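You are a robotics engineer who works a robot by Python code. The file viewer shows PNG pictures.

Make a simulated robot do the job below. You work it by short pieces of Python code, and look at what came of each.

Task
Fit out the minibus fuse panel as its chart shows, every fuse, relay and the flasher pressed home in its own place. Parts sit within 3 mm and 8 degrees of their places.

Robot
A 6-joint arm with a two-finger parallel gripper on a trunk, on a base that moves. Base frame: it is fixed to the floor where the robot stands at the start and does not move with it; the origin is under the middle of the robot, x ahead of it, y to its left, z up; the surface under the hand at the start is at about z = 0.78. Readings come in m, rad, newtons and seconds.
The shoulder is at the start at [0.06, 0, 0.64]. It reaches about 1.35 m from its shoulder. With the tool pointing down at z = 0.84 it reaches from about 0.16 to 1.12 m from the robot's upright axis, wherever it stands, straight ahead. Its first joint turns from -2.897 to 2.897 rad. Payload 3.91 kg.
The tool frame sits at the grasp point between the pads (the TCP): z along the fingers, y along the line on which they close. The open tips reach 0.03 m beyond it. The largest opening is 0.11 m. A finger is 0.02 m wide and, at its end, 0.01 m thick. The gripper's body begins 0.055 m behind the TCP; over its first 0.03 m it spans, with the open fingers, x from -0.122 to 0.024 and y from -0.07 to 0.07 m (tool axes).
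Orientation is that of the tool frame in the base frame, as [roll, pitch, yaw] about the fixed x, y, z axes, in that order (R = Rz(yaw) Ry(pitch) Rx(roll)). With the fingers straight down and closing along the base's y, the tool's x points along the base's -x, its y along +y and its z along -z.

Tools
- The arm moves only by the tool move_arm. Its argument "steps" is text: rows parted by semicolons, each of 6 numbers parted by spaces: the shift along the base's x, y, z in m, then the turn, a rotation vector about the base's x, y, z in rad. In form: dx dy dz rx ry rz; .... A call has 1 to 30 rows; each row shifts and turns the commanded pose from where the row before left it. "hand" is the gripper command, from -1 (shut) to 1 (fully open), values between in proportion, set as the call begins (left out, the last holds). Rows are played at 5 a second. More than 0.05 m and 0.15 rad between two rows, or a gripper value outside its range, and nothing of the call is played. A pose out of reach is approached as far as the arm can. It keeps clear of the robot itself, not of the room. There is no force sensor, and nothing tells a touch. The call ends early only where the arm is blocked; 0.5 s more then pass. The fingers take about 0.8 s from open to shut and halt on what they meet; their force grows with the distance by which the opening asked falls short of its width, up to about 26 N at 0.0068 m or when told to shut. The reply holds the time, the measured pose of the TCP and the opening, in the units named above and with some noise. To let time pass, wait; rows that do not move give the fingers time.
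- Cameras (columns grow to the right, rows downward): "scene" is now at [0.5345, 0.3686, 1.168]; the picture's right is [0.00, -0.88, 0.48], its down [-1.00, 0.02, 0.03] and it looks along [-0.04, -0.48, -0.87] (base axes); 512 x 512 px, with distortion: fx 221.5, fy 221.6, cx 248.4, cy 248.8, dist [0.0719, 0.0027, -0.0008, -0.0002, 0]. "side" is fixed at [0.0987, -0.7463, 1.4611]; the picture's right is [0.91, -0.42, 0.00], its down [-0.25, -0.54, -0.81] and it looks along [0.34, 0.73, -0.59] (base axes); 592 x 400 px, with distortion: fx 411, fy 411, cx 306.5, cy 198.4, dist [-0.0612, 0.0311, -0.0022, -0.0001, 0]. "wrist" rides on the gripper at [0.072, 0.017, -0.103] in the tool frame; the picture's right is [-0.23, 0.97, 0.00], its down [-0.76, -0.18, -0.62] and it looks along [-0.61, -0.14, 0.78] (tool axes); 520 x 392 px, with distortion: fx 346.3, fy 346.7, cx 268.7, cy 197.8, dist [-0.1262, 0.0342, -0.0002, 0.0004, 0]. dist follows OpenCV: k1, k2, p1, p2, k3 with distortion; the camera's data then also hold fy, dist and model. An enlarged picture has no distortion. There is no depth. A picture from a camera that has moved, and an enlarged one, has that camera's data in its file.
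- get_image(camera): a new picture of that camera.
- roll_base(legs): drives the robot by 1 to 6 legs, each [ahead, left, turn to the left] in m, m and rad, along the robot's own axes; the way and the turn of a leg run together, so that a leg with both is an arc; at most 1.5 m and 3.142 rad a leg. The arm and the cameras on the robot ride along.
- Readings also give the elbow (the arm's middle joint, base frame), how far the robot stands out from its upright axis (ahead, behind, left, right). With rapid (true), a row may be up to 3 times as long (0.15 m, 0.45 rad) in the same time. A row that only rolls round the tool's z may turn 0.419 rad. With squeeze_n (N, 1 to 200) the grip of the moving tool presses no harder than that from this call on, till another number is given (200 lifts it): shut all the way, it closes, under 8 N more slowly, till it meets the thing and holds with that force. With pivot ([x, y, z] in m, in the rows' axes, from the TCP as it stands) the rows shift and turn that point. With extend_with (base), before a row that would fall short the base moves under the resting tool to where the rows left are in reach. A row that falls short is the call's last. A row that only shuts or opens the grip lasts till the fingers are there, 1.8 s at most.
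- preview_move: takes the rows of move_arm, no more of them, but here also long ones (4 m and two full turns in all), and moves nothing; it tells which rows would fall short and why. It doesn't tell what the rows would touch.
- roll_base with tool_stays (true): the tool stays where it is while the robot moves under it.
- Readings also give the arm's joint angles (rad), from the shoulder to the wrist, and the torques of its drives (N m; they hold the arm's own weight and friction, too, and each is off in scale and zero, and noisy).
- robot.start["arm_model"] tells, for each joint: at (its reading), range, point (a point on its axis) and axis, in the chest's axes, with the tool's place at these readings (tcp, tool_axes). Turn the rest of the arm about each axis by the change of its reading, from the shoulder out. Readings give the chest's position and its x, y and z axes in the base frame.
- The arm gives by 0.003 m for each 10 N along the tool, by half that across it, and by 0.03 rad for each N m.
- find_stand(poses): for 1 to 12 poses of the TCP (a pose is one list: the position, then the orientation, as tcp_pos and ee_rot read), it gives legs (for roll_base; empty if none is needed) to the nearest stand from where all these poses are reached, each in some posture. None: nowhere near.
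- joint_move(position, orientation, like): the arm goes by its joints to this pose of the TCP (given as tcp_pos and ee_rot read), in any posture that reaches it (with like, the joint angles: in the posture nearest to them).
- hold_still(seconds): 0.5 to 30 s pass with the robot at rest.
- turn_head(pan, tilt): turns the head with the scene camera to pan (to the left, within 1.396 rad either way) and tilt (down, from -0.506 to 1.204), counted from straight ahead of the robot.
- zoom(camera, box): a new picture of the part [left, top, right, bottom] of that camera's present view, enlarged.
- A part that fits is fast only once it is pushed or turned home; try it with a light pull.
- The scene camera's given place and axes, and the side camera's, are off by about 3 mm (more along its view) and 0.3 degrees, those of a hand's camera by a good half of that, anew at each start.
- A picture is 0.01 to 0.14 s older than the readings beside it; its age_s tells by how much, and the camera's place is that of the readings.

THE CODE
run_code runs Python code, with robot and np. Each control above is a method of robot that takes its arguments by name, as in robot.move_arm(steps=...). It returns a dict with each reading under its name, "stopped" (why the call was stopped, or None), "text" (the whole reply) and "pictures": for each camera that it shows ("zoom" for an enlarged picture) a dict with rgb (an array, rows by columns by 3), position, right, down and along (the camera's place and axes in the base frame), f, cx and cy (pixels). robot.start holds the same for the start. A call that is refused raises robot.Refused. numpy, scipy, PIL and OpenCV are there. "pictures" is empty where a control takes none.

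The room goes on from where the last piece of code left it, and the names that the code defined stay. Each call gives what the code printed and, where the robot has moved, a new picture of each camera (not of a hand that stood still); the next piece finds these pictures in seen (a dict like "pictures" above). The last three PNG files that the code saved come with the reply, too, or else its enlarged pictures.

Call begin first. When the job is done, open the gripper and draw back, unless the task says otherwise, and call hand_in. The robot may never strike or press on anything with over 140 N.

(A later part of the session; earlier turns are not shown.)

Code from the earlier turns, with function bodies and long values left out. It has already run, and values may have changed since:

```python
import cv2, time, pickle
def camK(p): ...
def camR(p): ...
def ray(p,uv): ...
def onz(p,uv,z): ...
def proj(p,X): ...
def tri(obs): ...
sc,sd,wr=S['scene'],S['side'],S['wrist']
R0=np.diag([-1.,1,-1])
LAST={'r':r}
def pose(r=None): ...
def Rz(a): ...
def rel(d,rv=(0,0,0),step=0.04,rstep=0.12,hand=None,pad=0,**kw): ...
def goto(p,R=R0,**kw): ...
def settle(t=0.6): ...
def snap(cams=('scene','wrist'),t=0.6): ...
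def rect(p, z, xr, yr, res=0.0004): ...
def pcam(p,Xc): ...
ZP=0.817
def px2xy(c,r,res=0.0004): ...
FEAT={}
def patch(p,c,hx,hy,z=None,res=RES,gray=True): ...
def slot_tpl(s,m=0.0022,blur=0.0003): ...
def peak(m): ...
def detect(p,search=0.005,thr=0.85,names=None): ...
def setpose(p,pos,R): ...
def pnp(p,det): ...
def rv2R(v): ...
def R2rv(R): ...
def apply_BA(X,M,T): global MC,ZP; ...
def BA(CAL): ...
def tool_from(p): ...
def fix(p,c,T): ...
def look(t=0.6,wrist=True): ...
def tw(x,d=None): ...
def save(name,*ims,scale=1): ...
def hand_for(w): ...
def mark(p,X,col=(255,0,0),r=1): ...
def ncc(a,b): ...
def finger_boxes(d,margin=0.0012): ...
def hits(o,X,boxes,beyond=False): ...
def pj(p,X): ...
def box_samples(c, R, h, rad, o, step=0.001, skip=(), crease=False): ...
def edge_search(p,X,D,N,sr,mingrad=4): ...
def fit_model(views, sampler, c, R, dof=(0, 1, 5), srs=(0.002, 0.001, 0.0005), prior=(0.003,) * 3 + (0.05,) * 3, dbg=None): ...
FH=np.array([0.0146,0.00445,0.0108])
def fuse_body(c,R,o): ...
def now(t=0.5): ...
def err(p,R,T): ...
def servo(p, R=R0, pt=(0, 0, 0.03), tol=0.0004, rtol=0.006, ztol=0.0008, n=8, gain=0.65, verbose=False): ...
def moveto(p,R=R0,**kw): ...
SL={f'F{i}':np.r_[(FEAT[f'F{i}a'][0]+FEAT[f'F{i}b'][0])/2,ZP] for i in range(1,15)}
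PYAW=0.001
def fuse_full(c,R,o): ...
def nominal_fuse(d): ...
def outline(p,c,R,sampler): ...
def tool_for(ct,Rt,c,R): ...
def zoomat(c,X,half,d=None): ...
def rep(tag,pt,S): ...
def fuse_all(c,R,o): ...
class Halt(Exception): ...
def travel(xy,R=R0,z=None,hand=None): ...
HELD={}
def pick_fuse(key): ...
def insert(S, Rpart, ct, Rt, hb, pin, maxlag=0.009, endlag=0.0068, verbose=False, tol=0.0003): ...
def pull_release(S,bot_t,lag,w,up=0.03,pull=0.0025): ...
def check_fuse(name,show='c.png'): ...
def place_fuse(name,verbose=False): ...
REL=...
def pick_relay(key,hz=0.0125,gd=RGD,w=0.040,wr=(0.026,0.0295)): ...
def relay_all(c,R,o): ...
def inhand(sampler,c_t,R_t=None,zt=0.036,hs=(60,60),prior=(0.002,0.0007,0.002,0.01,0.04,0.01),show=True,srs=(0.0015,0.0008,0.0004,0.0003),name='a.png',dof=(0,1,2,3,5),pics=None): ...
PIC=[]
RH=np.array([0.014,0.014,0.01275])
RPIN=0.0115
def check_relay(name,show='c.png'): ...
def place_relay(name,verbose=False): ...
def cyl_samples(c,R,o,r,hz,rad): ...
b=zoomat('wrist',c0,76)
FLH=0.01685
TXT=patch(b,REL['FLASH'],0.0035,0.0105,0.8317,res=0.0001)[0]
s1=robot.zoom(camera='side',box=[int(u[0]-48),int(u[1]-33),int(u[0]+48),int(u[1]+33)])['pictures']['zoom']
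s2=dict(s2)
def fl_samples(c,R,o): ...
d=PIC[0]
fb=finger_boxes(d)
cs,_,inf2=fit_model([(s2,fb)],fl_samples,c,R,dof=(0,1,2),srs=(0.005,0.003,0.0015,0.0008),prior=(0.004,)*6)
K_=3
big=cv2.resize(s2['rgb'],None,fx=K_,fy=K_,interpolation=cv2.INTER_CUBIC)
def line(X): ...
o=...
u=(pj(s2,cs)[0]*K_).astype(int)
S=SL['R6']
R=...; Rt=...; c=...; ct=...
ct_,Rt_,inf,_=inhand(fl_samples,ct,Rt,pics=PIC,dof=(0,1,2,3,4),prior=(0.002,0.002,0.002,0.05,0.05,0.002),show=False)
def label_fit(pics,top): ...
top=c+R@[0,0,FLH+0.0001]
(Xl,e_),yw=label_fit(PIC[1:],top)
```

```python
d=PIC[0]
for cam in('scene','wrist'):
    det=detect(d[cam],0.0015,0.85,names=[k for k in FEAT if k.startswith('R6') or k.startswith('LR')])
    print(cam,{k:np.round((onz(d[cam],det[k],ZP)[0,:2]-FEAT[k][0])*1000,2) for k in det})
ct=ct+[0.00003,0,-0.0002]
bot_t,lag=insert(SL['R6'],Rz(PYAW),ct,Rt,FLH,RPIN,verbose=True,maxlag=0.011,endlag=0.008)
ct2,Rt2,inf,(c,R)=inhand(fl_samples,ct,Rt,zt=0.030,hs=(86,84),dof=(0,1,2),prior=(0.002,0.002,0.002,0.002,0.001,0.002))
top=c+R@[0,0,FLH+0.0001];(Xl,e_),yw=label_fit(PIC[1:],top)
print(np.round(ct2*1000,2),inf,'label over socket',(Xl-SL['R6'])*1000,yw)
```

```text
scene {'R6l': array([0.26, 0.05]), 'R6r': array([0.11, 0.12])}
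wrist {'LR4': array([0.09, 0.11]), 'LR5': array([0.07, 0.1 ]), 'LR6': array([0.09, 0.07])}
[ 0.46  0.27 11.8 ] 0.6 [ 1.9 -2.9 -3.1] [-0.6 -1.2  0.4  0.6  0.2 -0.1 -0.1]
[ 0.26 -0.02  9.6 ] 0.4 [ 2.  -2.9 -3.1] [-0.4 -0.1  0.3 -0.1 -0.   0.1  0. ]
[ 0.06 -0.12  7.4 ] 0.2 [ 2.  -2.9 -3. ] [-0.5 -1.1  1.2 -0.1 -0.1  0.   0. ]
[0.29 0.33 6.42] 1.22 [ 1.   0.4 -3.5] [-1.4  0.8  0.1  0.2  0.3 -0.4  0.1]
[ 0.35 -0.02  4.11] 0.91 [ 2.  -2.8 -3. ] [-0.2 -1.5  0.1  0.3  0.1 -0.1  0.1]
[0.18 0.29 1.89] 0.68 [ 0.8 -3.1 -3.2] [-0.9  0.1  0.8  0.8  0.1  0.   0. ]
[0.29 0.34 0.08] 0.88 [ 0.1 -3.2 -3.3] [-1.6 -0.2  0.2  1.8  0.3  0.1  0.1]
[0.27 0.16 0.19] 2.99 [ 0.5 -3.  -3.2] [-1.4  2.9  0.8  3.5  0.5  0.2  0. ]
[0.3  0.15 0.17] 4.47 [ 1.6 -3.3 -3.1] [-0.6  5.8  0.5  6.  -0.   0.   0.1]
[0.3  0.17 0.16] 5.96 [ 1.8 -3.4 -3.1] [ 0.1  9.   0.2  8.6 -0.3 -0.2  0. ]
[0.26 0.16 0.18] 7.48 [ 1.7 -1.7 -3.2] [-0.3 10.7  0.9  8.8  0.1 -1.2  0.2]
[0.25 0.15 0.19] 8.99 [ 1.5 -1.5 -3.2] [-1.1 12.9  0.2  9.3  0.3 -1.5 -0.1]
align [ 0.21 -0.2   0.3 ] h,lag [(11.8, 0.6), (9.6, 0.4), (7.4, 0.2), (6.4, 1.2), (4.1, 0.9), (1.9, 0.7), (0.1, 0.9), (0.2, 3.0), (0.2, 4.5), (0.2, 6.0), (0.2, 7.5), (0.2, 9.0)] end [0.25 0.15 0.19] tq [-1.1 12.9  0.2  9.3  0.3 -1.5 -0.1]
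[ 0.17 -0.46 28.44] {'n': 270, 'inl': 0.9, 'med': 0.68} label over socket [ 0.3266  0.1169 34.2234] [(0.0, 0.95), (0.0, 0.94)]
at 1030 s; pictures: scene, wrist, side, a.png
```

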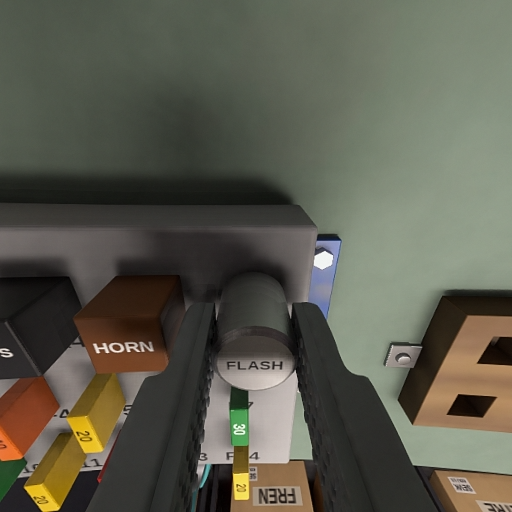

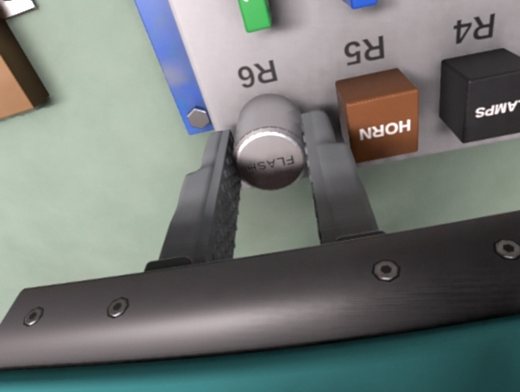

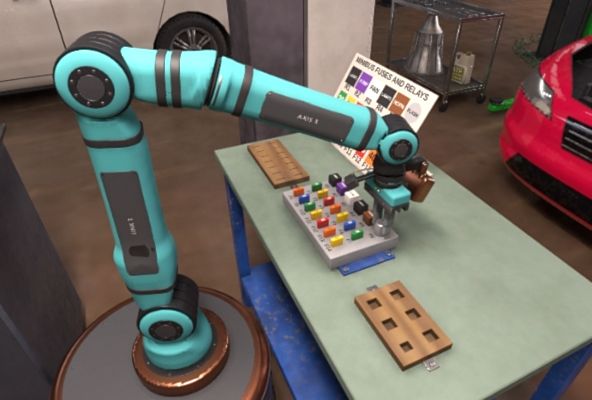

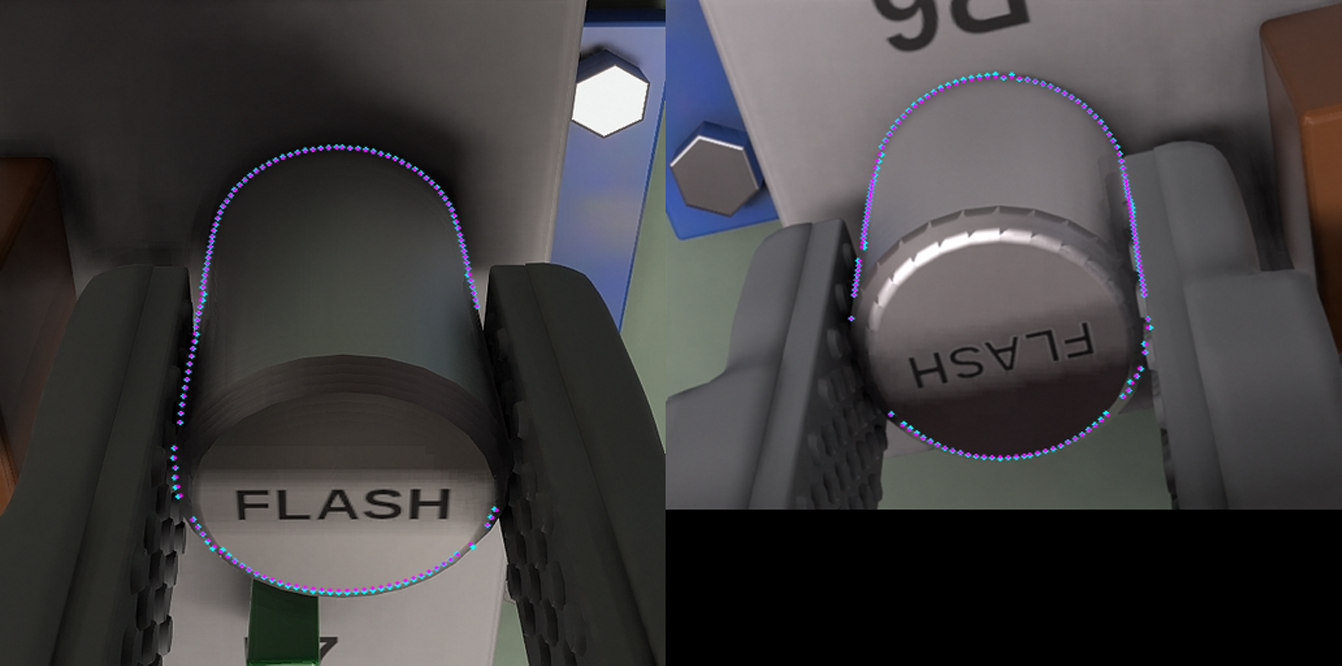

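```python
for k in range(6):
    rel([0,0,0.002]);rep(f'lag {lag*1000-2*(k+1):.1f}',bot_t,SL['R6'])
```

```text
lag 7.0 [0.27 0.15 0.19] [ 1.7 -0.7 -2.1] [1.67, -10.99, -0.2, -12.04, 0.14, -0.45, -0.05]
lag 5.0 [0.26 0.17 0.18] [ 1.8  0.6 -2.2] [1.59, -13.67, -0.52, -16.93, 0.23, -0.84, -0.15]
lag 3.0 [0.26 0.16 0.2 ] [ 0.5 -0.6 -2.2] [0.11, -19.09, 0.64, -17.92, 0.52, 0.11, 0.06]
lag 1.0 [0.17 0.06 0.39] [ 1.7 -0.7 -2.1] [1.27, -20.09, 0.11, -20.46, 0.07, 0.04, -0.13]
lag -1.0 [0.18 0.01 0.39] [ 2.3 -0.8 -2.2] [3.57, -24.21, -0.23, -23.25, -0.33, 0.07, -0.06]
lag -3.0 [-0.03 -0.17  4.59] [ 3.5 -0.7 -2.3] [1.25, -20.19, 0.32, -20.69, -0.25, -0.07, -0.21]
at 1036 s; pictures: scene, wrist, side
```

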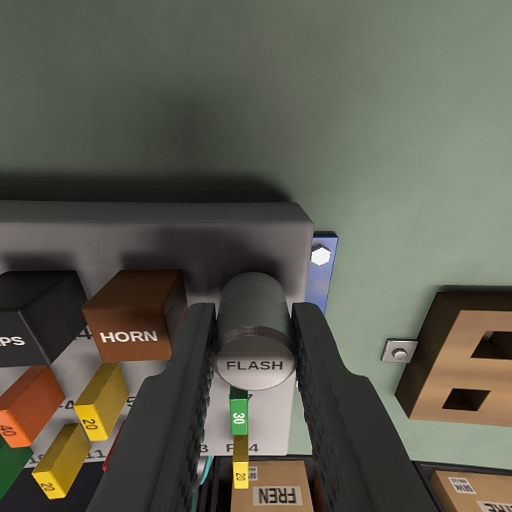

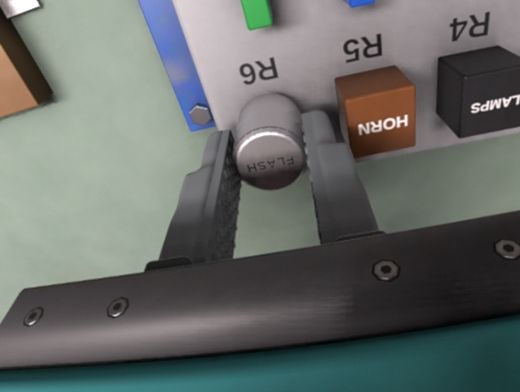

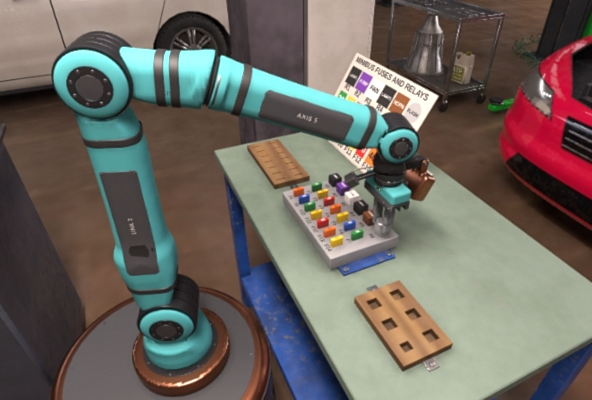

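```python
def tq(n=3):return np.mean([settle(0.5)['joint torques'] for i in range(n)],0)
rel([0,0,0.012],step=0.003)
ct,Rt,inf,(c,R)=inhand(fl_samples,ct,Rt,zt=0.030,hs=(86,84),dof=(0,1,2),prior=(0.002,0.002,0.002,0.002,0.001,0.002))
top=c+R@[0,0,FLH+0.0001];(Xl,e_),yw=label_fit(PIC[1:],top);print(np.round(ct*1000,2),inf,(Xl-top)*1000,yw)
S=SL['R6'];tip_t=ct+Rt@[0,0,-FLH-RPIN];bot_t=ct+Rt@[0,0,-FLH]
Pt,Rtool=tool_for(ct,Rt,S+[0,0,FLH+RPIN+0.0015],Rz(PYAW))
T,ep,er,k=servo(Pt,Rtool,tip_t,tol=0.00025,rtol=0.005,n=14);print(ep,er,k)
tq0=tq();h0=(T[0]+T[1]@bot_t-S)[2];cmd=0
for k in range(20):
    rel([0,0,-0.001]);cmd+=0.001;q=tq(2)-tq0;T=now(0);b=T[0]+T[1]@bot_t-S;lag=b[2]-(h0-cmd)
    print(np.round(b*1000,2),'lag',round(lag*1000,1),np.round(R2rv(T[1]@Rtool.T)*1000,1),np.round(q[[0,1,3,4,5,6]],1))
    if lag>0.005:break
```

```text
[ 0.17 -0.45 28.41] {'n': 263, 'inl': 0.89, 'med': 0.85} [ 0.1347 -0.0084  0.2702] [(0.0, 0.95), (0.0, 0.95)]
[ 0.      0.0005 -0.0003] [ 0.002  -0.0018  0.0013] 14
[ 0.67 -0.25 12.78] lag 0.5 [-2.   1.8 -1.3] [ 0.6 -0.3  0.3  0.   0.  -0.1]
[ 0.47 -0.65 11.58] lag 0.3 [-2.   1.8 -1.3] [ 0.3  0.2  0.5  0.1 -0.  -0. ]
[ 0.38 -0.87 10.58] lag 0.3 [-1.   1.7 -1.3] [ 0.4 -0.4  0.4 -0.1 -0.1  0. ]
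[ 0.27 -0.23  9.38] lag 0.1 [-1.7  1.8 -1.3] [ 0.4 -0.7 -0.   0.   0.  -0.1]
[ 0.06 -0.1   8.19] lag -0.1 [ 0.7  1.9 -1.7] [ 1.2 -0.6  0.3 -0.3 -0.1 -0.1]
[ 0.01 -0.12  7.15] lag -0.1 [ 0.4  1.3 -1.7] [ 1.  -0.5  0.8 -0.2 -0.1 -0. ]
[ 0.41 -0.17  6.94] lag 0.7 [1.3 2.6 1.6] [ 0.6  0.2 -0.8 -0.3 -0.4  0.1]
[ 0.38 -0.15  5.98] lag 0.7 [2.9 1.7 6.1] [ 0.5  1.2 -0.7 -0.1 -0.7 -0.1]
[ 0.37 -0.07  4.86] lag 0.6 [ 2.9 -3.   6.4] [ 1.   0.1  0.4 -0.2 -0.2 -0.1]
[ 0.2  -0.06  3.73] lag 0.4 [ 3.  -3.3  6.4] [ 1.4  0.2  0.  -0.2 -0.1 -0.1]
[ 0.1  -0.07  2.53] lag 0.2 [ 2.9 -3.3  6.4] [ 1.4 -0.2  0.5 -0.3 -0.1 -0. ]
[ 0.06 -0.07  1.38] lag 0.1 [ 2.9 -4.   6.3] [ 1.3 -0.2  0.8 -0.3  0.  -0. ]
[ 0.08 -0.07  0.37] lag 0.1 [ 2.8 -4.2  6.3] [ 1.   0.1  0.8 -0.4  0.  -0. ]
[ 0.08 -0.07  0.27] lag 1.0 [ 2.8 -4.2  6.3] [ 1.1  0.   0.3 -0.3  0.1 -0.1]
[0.19 0.1  0.32] lag 2.0 [ 1.4 -2.   6.5] [ 1.   2.6  0.4 -0.2 -0.7  0. ]
[0.2  0.09 0.33] lag 3.0 [ 1.3 -3.3  6.5] [ 1.1  2.7  3.5 -0.3 -0.1 -0.1]
[0.23 0.08 0.31] lag 4.0 [ 1.2 -3.7  6.5] [ 1.4  5.8  5.9 -0.2 -0.1  0. ]
[0.24 0.07 0.3 ] lag 5.0 [ 1.1 -3.8  6.6] [ 0.8  7.4  7.1 -0.2 -0.2 -0.1]
at 1079 s; pictures: scene, wrist, side, a.png
```

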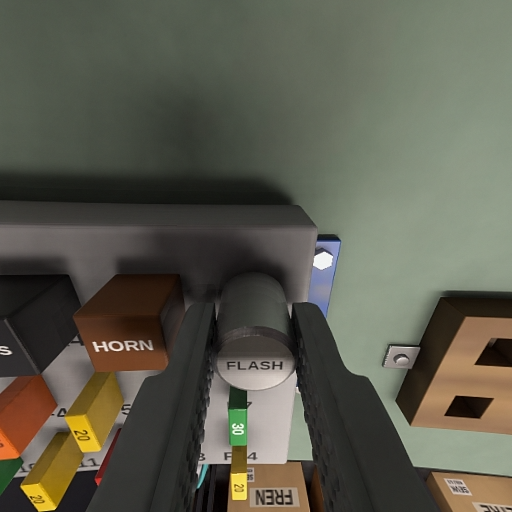

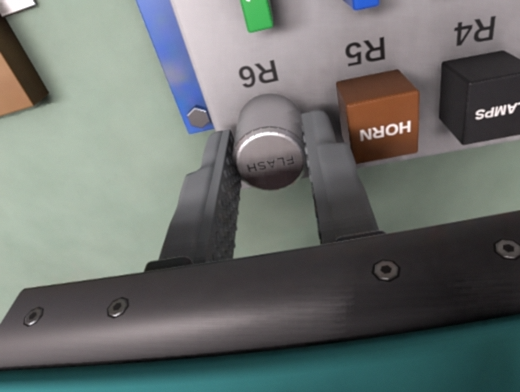

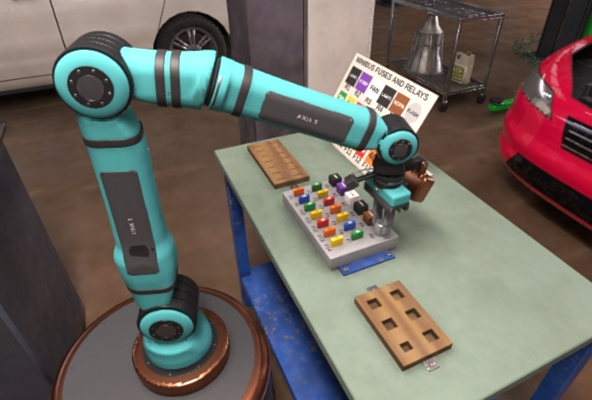

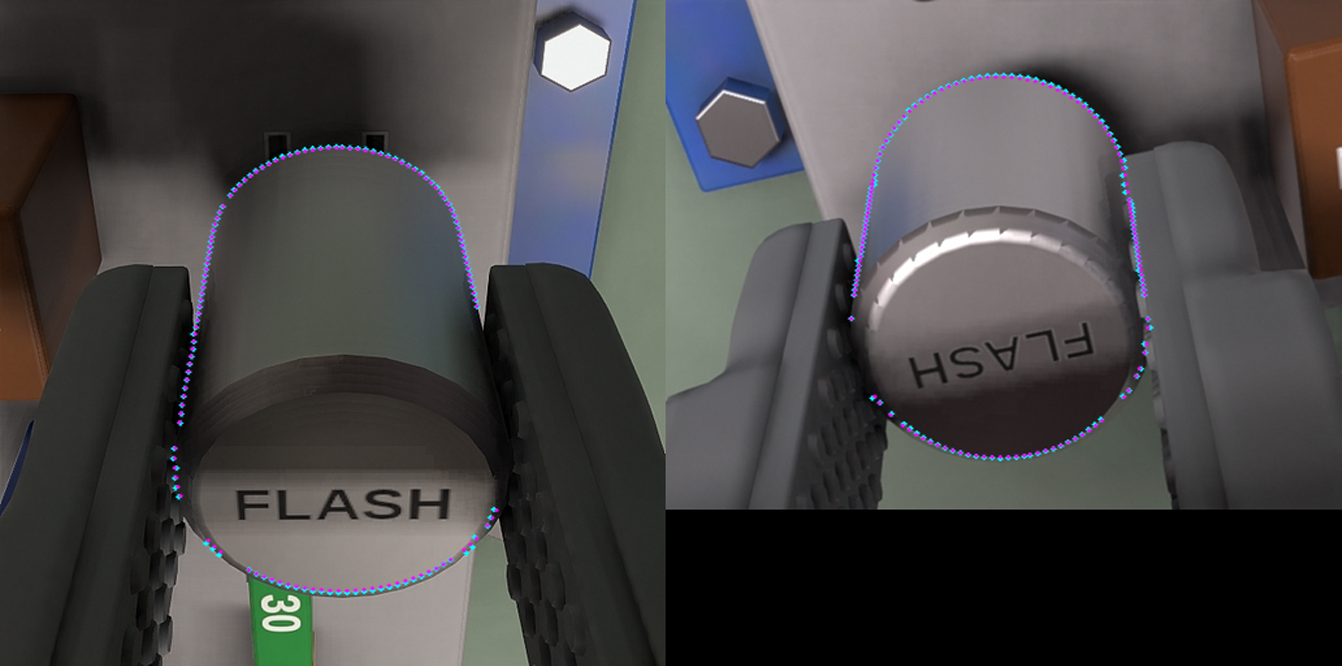

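```python
for k in range(6):
    rel([0,0,-0.0015]);cmd+=0.0015;q=tq(2)-tq0;T=now(0);b=T[0]+T[1]@bot_t-S;lag=b[2]-(h0-cmd)
    print(np.round(b*1000,2),'lag',round(lag*1000,1),np.round(R2rv(T[1]@Rtool.T)*1000,1),np.round(q[[0,1,3,4,5,6]],1))
    if b[2]<-0.0005:break
ct2,Rt2,inf,(c,R)=inhand(fl_samples,ct,Rt,zt=0.030,hs=(86,84),dof=(0,1,2),prior=(0.002,0.002,0.002,0.002,0.001,0.002))
top=c+R@[0,0,FLH+0.0001];(Xl,e_),yw=label_fit(PIC[1:],top)
print(np.round(ct2*1000,2),inf,'label over socket',(Xl-SL['R6'])*1000,yw)
u=proj(sd,S+[0,0,0.012])[0];s1=robot.zoom(camera='side',box=[int(u[0]-48),int(u[1]-33),int(u[0]+48),int(u[1]+33)])['pictures']['zoom'];save('b.png',s1,scale=2)
```

```text
[0.15 0.06 0.3 ] lag 6.5 [ 1.  -3.9  6.6] [ 0.7  9.7  9.5 -0.2 -0.3 -0. ]
[0.16 0.05 0.29] lag 8.0 [ 0.9 -4.   6.6] [ 1.2 11.2 11.  -0.2 -0.4  0. ]
[0.18 0.04 0.27] lag 9.5 [ 0.8 -4.2  6.6] [ 0.8 12.9 11.9 -0.2 -0.4 -0.1]
[0.25 0.01 0.3 ] lag 11.0 [ 0.5 -3.9  6.6] [ 0.2 14.4 13.3 -0.2 -0.4 -0. ]
[ 0.38  0.07 -1.21] lag 11.0 [ 0.2 -5.4  6.9] [ 0.6 15.2 14.2 -0.1 -0.4 -0. ]
[ 0.25 -0.45 26.83] {'n': 283, 'inl': 0.9, 'med': 0.68} label over socket [ 0.2837  0.039  34.3909] [(0.5, 0.96), (0.5, 0.93)]
at 1087 s; pictures: scene, wrist, side, a.png, b.png
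```

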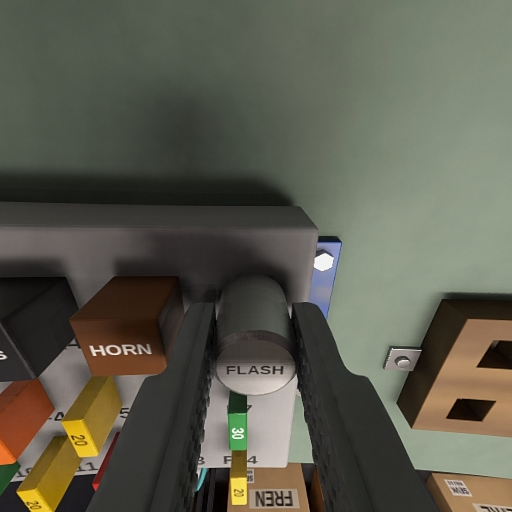

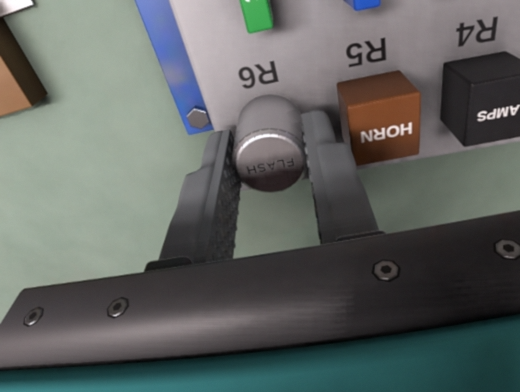

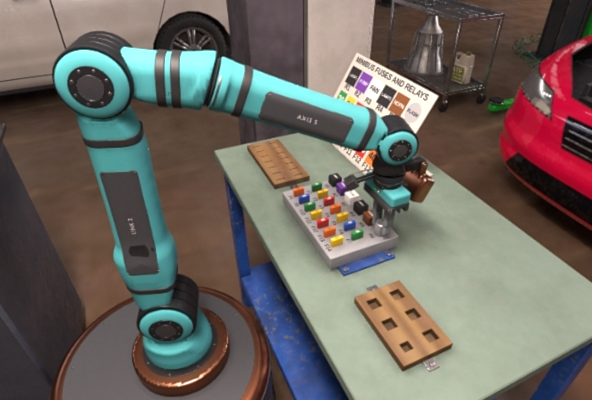

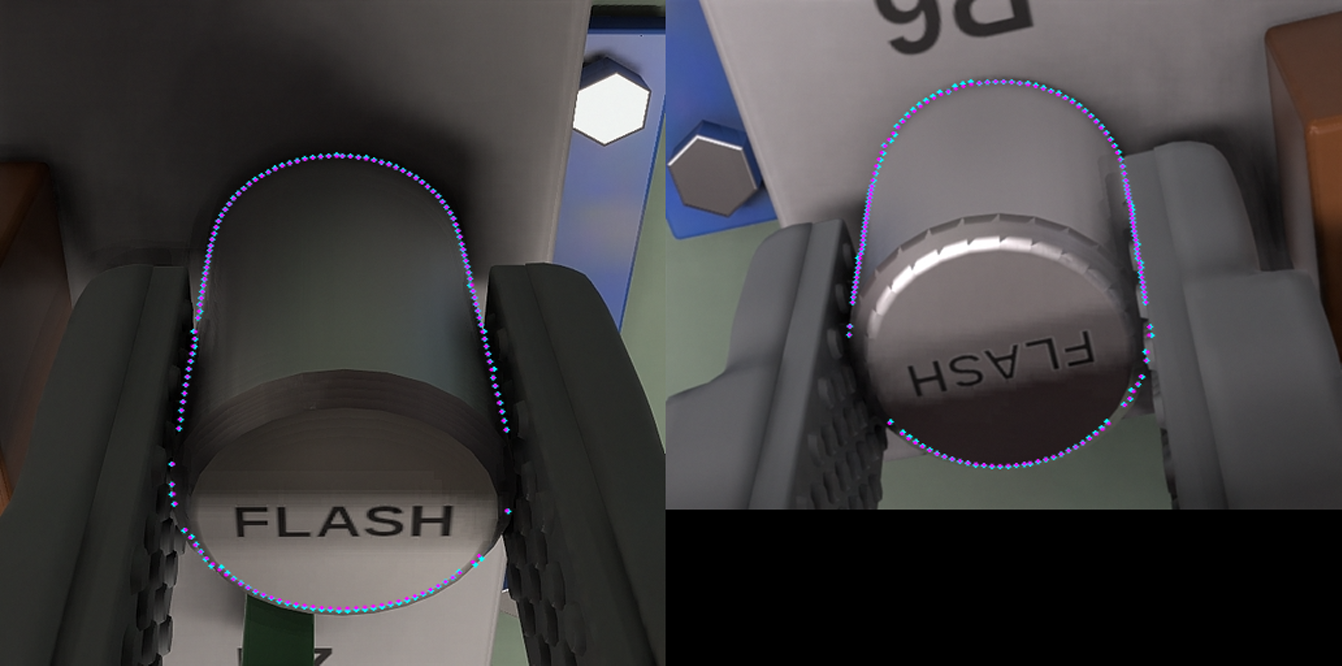

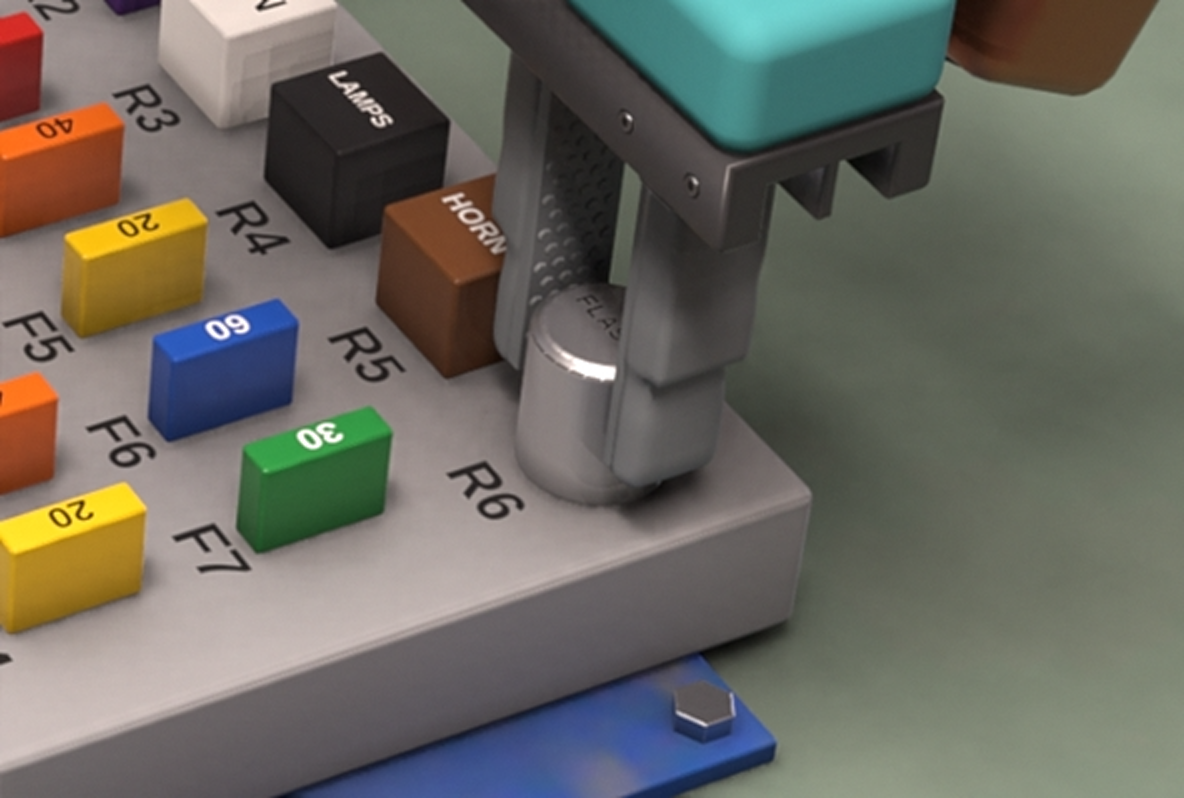

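```python
ct=ct2;bot_t=ct+Rt@[0,0,-FLH];T=now(0);b=T[0]+T[1]@bot_t-S;hs_=b[2];print('h',hs_)
rel([0,0,0.008],step=0.002);lag-=0.008
for k in range(12):
    rel([0,0,0.0007]);lag-=0.0007;q=tq(3)-tq0;T=now(0);b=T[0]+T[1]@bot_t-S
    print(np.round(b*1000,2),'lag',round(lag*1000,1),np.round(R2rv(T[1]@Rtool.T)*1000,1),np.round(q[[0,1,3,4,5,6]],1))
    if b[2]>hs_+0.0012 or lag<-0.003:break
```

```text
h 0.00036106419082926333
[0.29 0.02 0.37] lag 2.3 [ 0.8 -5.4  6.9] [ 1.   2.6  3.3 -0.3  0.1 -0. ]
[0.28 0.02 0.38] lag 1.6 [ 0.8 -5.3  6.9] [ 1.   2.9  3.6 -0.3  0.1 -0. ]
[0.26 0.02 0.4 ] lag 0.9 [ 0.8 -5.   6.9] [ 1.3  1.3  2.1 -0.3  0.1 -0. ]
[0.25 0.03 0.31] lag 0.2 [ 0.9 -4.9  6.8] [ 1.   0.2  0.5 -0.3  0.1 -0. ]
[0.24 0.04 0.31] lag -0.5 [ 1.  -4.7  6.8] [ 1.4 -1.8 -0.6 -0.3  0.  -0.1]
[0.23 0.05 0.32] lag -1.2 [ 1.1 -4.7  6.8] [ 1.2 -1.5 -1.  -0.4  0.1  0. ]
[0.22 0.05 0.33] lag -1.9 [ 1.1 -4.5  6.8] [ 1.2 -3.5 -2.8 -0.4  0.  -0. ]
[0.21 0.06 0.34] lag -2.6 [ 1.2 -4.4  6.8] [ 1.7 -5.2 -4.3 -0.5  0.1 -0. ]
[0.2  0.06 0.34] lag -3.3 [ 1.2 -4.3  6.8] [ 1.5 -5.2 -4.5 -0.3 -0.  -0. ]
at 1105 s; pictures: scene, wrist, side
```

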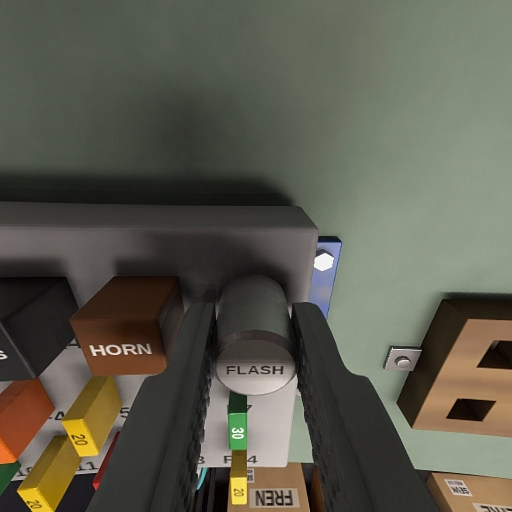

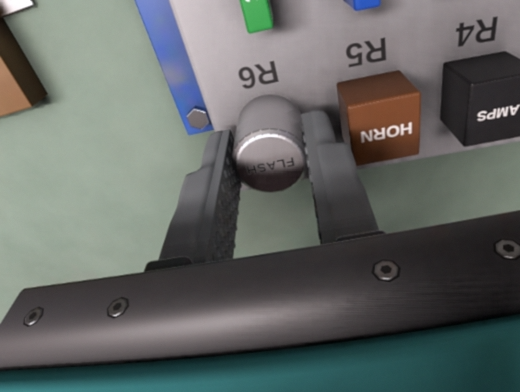

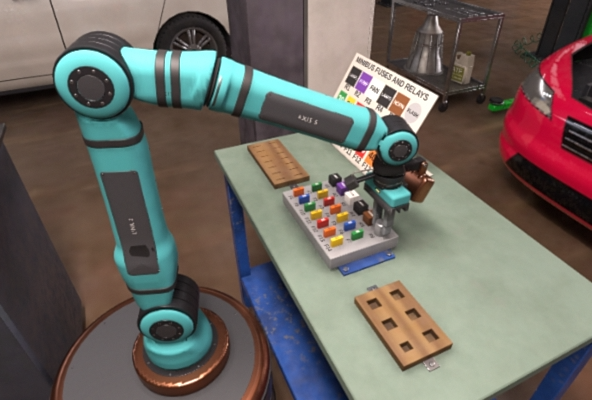

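```python
rel([0,0,-0.0103],step=0.002);lag+=0.0103;rep('press',bot_t,S)
rel([0,0,lag-0.0007],step=0.003);rep('neutral',bot_t,S)
rel([0,0,0],hand=hand_for(0.036),pad=3);rep('open',bot_t,S)
rel([0,0,0.04],step=0.008)
d=look(0.8);c0=S+[0,0,FLH];a=zoomat('scene',c0,68);b=zoomat('wrist',c0,78);fb=finger_boxes(d);dbg=[]
c,R,inf=fit_model([(a,fb),(b,fb)],fl_samples,c0,np.eye(3),dof=(0,1,2,3,4),srs=(0.0015,0.0008,0.0004),dbg=dbg);print((c-c0)*1000,R2rv(R),inf)
(Xl,e_),yw=label_fit([a,b],c+[0,0,FLH]);print('label',Xl,(Xl-S)*1000,yw)
save('a.png',*dbg,scale=1.2)
```

```text
press [ 0.21 -0.01  0.34] [ 1.5 -2.1  7.8] [3.36, -12.31, -0.19, -14.17, -1.0, -0.45, 0.0]
neutral [ 0.19 -0.    0.35] [ 1.7 -1.9  7.8] [4.64, -20.88, -0.27, -22.19, -0.87, -0.18, -0.23]
open [-0.09 -0.76  0.02] [ 2.2 -0.9  7.8] [1.48, -20.66, 0.51, -21.68, 0.11, 0.0, -0.12]
[ 0.1306  0.0827 -0.1924] [-0.0025  0.0034  0.    ] {'n': 281, 'inl': 0.85, 'med': 0.62}
label [ 0.5665 -0.1489  0.8562] [ 0.1937  0.0205 34.3811] [(0.5, 0.93), (0.75, 0.97)]
at 1112 s; pictures: scene, wrist, side, a.png
```

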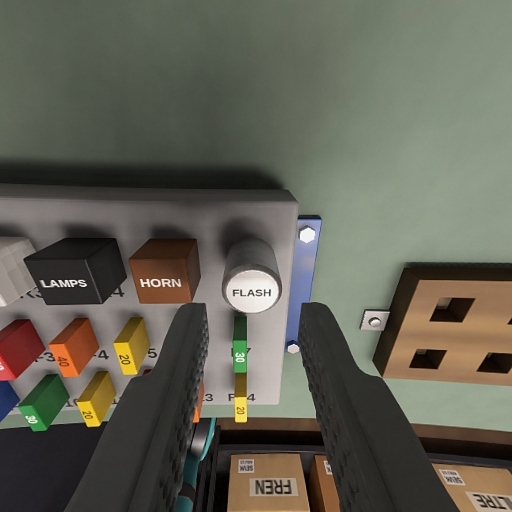

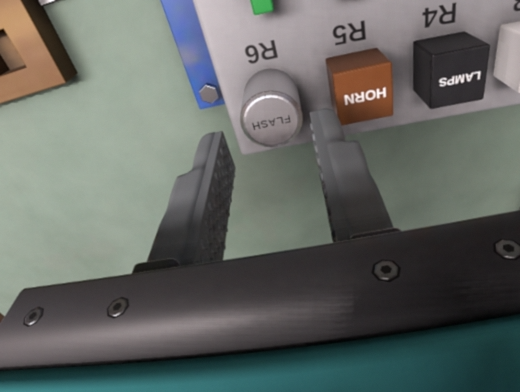

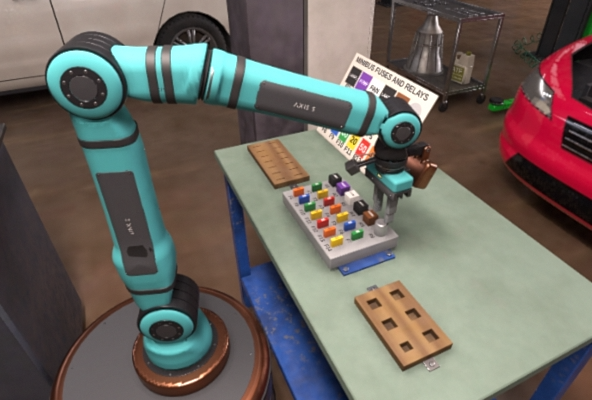

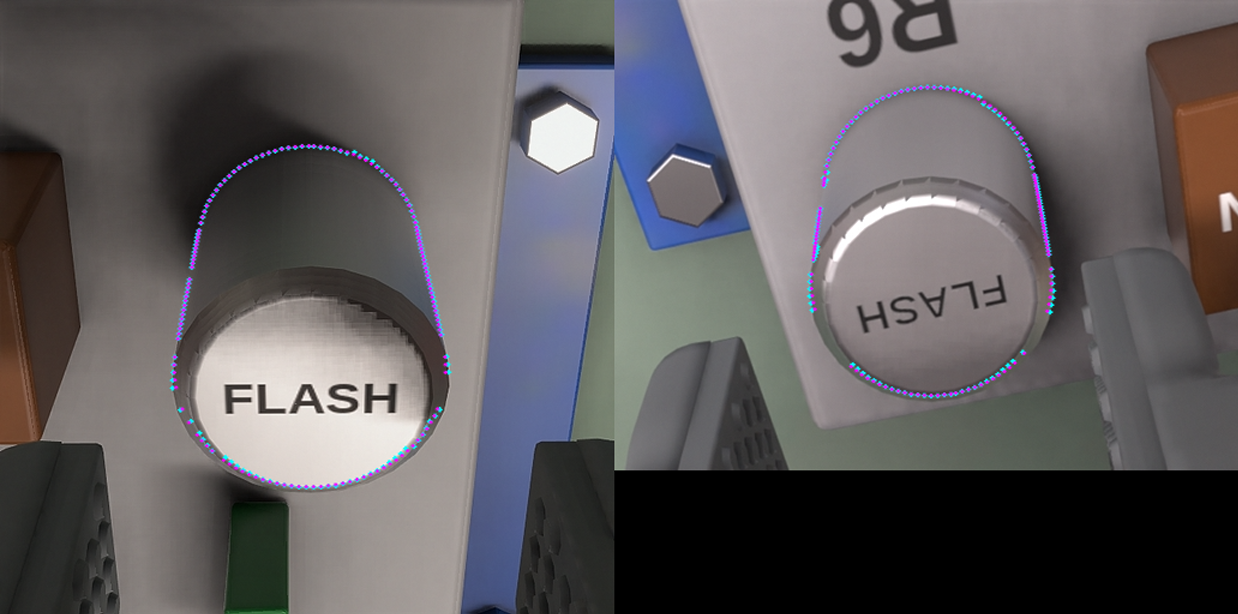

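```python
def press_top(name,H,over=0.0062):
    S=SL[name];zc=ZP+H+0.03;p=np.r_[S[0],S[1]+0.0003,zc+0.003]
    travel(p,z=0.899 if name[0]=='R' else 0.889);moveto(p,step=0.008)
    T,ep,er,k=servo(p,tol=0.0007,ztol=0.0008,rtol=0.008,n=5)
    if np.abs(ep).max()>0.0015:raise Halt('pose')
    q0=np.array(LAST['r']['joint torques']);h0=(T[0]+T[1]@[0,0,0.03])[2]-ZP
    rel([0,0,-0.0055],step=0.0015);T=now(0.5);h1=(T[0]+T[1]@[0,0,0.03])[2]-ZP
    rel([0,0,-(h0-0.0055-(H-over))],step=0.0015);T=now(0.5);tp=T[0]+T[1]@[0,0,0.03]-S;q=np.array(LAST['r']['joint torques'])-q0
    print(name,'tip height light/firm',round(h1*1000,2),round(tp[2]*1000,2),'xy',np.round(tp[:2]*1000,1),'N~',round(q[3]/0.55))
    rel([0,0,over+0.008],step=0.004)
rel([0,0,0],hand=-1,pad=3);print(LAST['r']['opening'])
press_top('R6',0.0343,over=0.009)
for n in('R5','R4','R3','R2','R1'):press_top(n,0.0257)
```

```text
0.0001
R6 tip height light/firm 34.41 34.39 xy [-0.4  0.6] N~ 22
R5 tip height light/firm 26.08 26.05 xy [0.1 0.1] N~ 15
R4 tip height light/firm 26.06 26.07 xy [0.  0.3] N~ 17
R3 tip height light/firm 26.06 26.07 xy [0.3 0.5] N~ 19
R2 tip height light/firm 26.06 26.05 xy [-0.2  0.6] N~ 11
R1 tip height light/firm 26.04 26.06 xy [ 0.7 -0.2] N~ 13
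at 1171 s; pictures: scene, wrist, side
```

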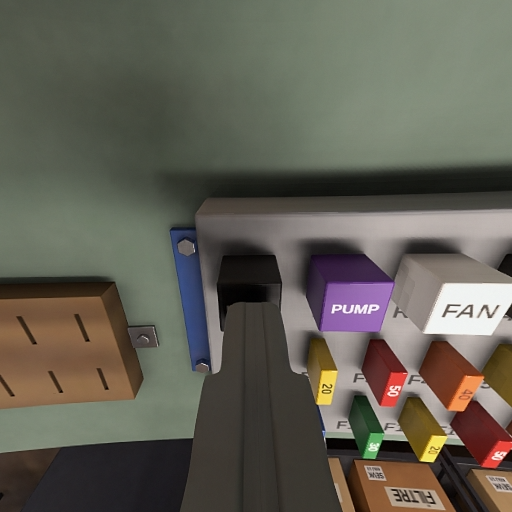

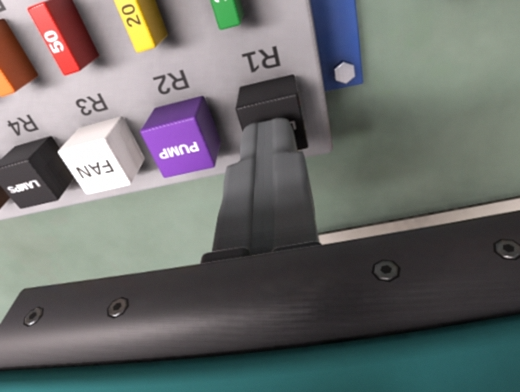

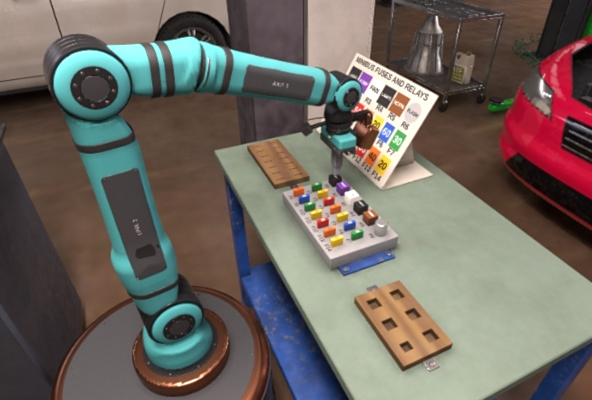

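```python
for i in [1,2,3,4,5,6,7,14,13,12,11,10,9,8]:press_top(f'F{i}',0.022)
```

```text
F1 tip height light/firm 21.98 21.89 xy [ 0.9 -0.5] N~ 17
F2 tip height light/firm 22.02 21.93 xy [0.1 0.6] N~ 18
F3 tip height light/firm 21.96 21.94 xy [0.4 0.7] N~ 8
F4 tip height light/firm 22.17 21.92 xy [-1.2 -0.3] N~ 13
F5 tip height light/firm 22.08 21.95 xy [-0.1  0.3] N~ 18
F6 tip height light/firm 22.07 22.0 xy [-0.1  0.2] N~ 12
F7 tip height light/firm 22.02 21.94 xy [0.7 0.5] N~ 13
F14 tip height light/firm 22.08 21.93 xy [-0.1 -0.4] N~ 14
F13 tip height light/firm 22.11 21.98 xy [0.3 0.7] N~ 14
F12 tip height light/firm 22.05 22.06 xy [0.7 0.1] N~ 11
F11 tip height light/firm 22.04 21.9 xy [0.1 0.4] N~ 15
F10 tip height light/firm 22.06 21.98 xy [ 0.8 -0. ] N~ 17
F9 tip height light/firm 22.04 21.98 xy [-1.   0.4] N~ 12
F8 tip height light/firm 22.01 21.87 xy [-0.2 -0.1] N~ 17
at 1281 s; pictures: scene, wrist, side
```

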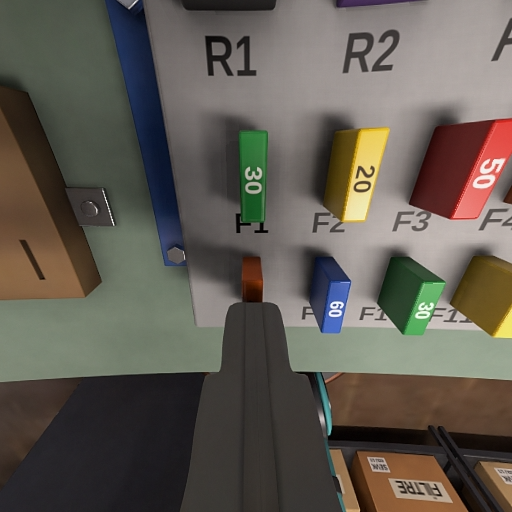

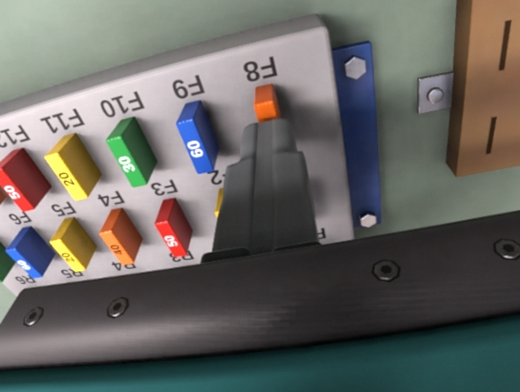

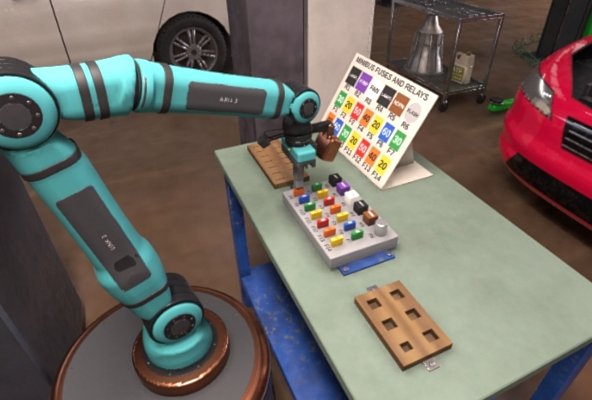

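```python
rel([0,0,0.09],step=0.02)
moveto([0.485,-0.034,0.985],hand=1);FIN=[look(1.0)]
z=zoomat('scene',[0.515,-0.034,0.84],190)
moveto([0.46,0.03,0.96]);FIN.append(look(1.0));moveto([0.46,-0.10,0.96]);FIN.append(look(1.0))
views=[(d[c],finger_boxes(d)) for d in FIN for c in('scene','wrist')]
for n,S in SL.items():
    smp,hz=(fuse_all,FH[2]) if n[0]=='F' else ((relay_all,RH[2]) if n!='R6' else (fl_samples,FLH))
    c0=S+[0,0,hz];c,R,inf=fit_model(views,smp,c0,Rz(PYAW),dof=(0,1,5) if n!='R6' else (0,1),srs=(0.002,0.001,0.0006))
    print(n,np.round((c-c0)[:2]*1000,1),round(np.degrees(R2rv(R)[2]),1),end=' | ')
moveto([0.40,-0.05,1.10]);r=moveto([0.36,-0.20,1.14]);settle(1.0);print(LAST['r']['tcp_pos'],LAST['r']['opening'])
ch=robot.zoom(camera='side',box=[310,45,450,195])['pictures']['zoom']
pn=robot.zoom(camera='side',box=[275,165,410,280])['pictures']['zoom']
save('a.png',z,scale=2);save('b.png',ch,pn,scale=1.3)
```

```text
F1 [ 0.1 -0.1] 0.8 | F2 [-0.1 -0.2] -0.1 | F3 [ 0.1 -0.1] 0.5 | F4 [ 0.  -0.1] -0.1 | F5 [-0.3  0.2] 0.2 | F6 [0.2 0.1] -0.1 | F7 [-0.1  0.1] -0.2 | F8 [ 0.2 -0.1] 0.3 | F9 [-0.2 -0.1] -0.3 | F10 [-0.4 -0. ] -0.1 | F11 [ 0.1 -0.1] 0.2 | F12 [ 0.1 -0.2] 0.1 | F13 [-0.1 -0. ] 0.3 | F14 [-0.3  0.1] 0.1 | R1 [-0.  -0.1] 0.1 | R2 [0. 0.] 0.2 | R3 [ 0. -0.] 0.3 | R4 [-0. -0.] 0.5 | R5 [-0. -0.] 0.2 | R6 [-0.2  0.1] 0.1 | [0.3614, -0.2015, 1.143] 0.1093
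at 1293 s; pictures: scene, wrist, side, a.png, b.png
```

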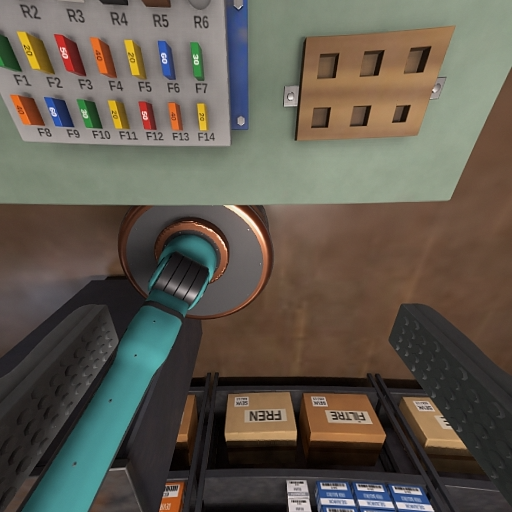

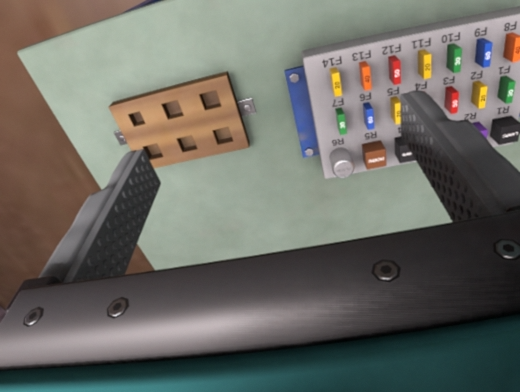

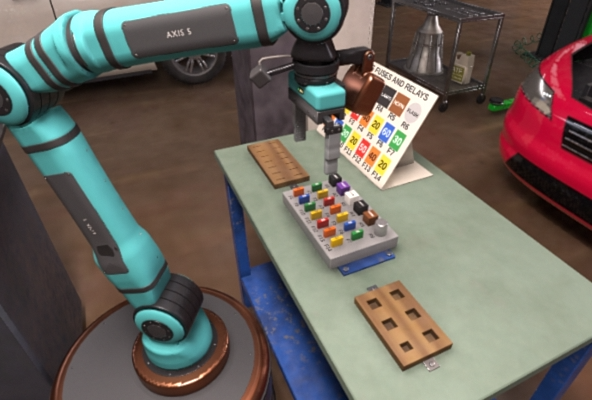

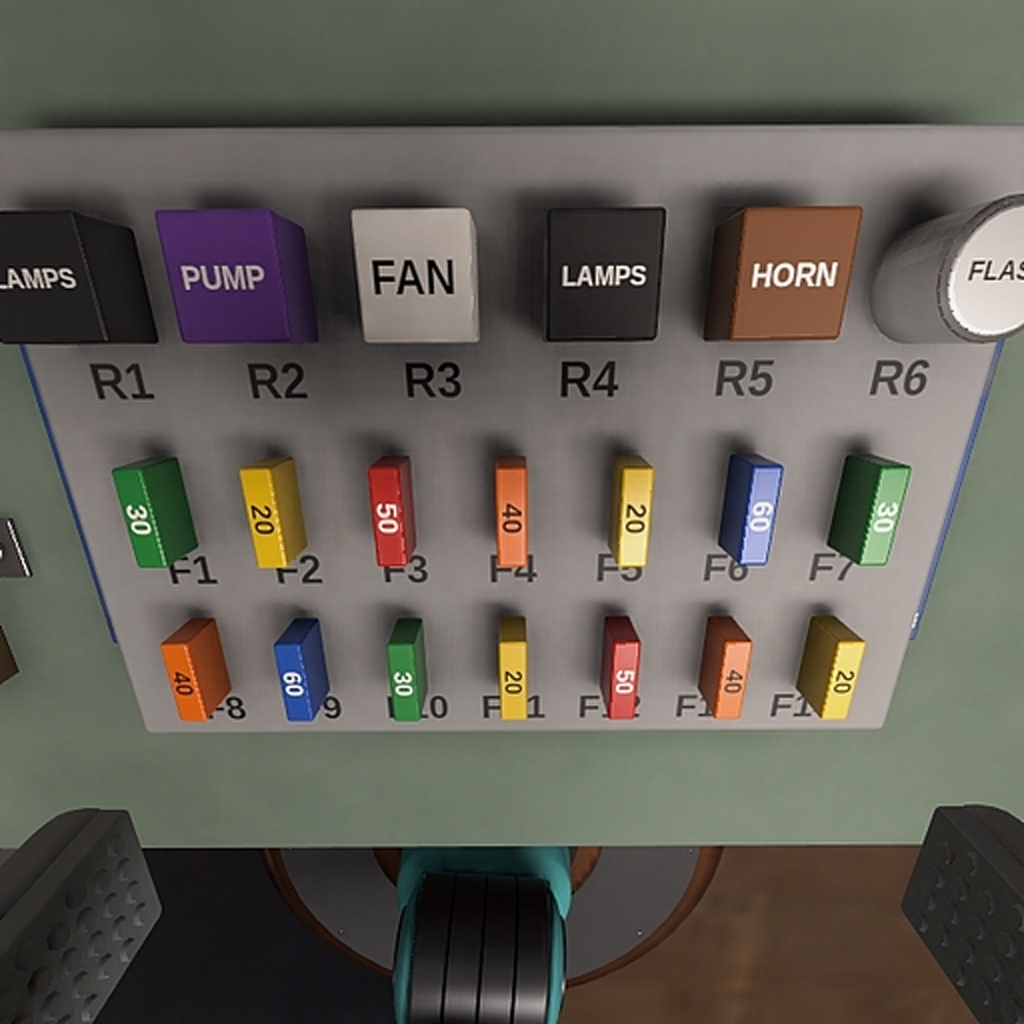

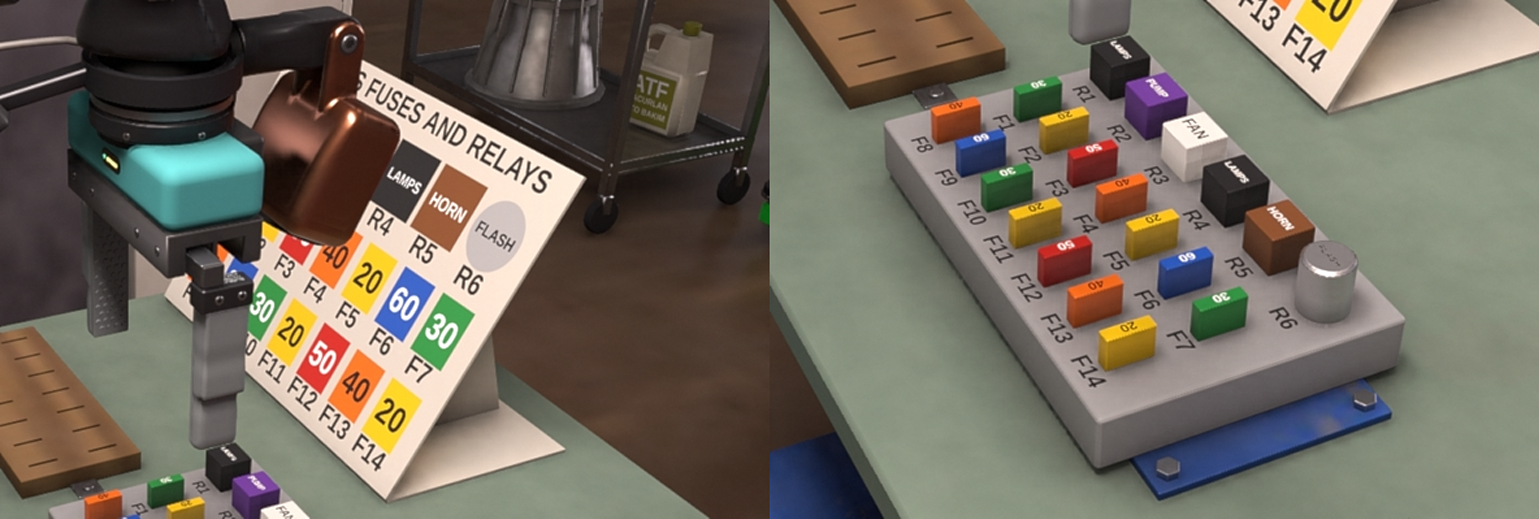

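Request:
hand_in()

```text
Handed in.
```

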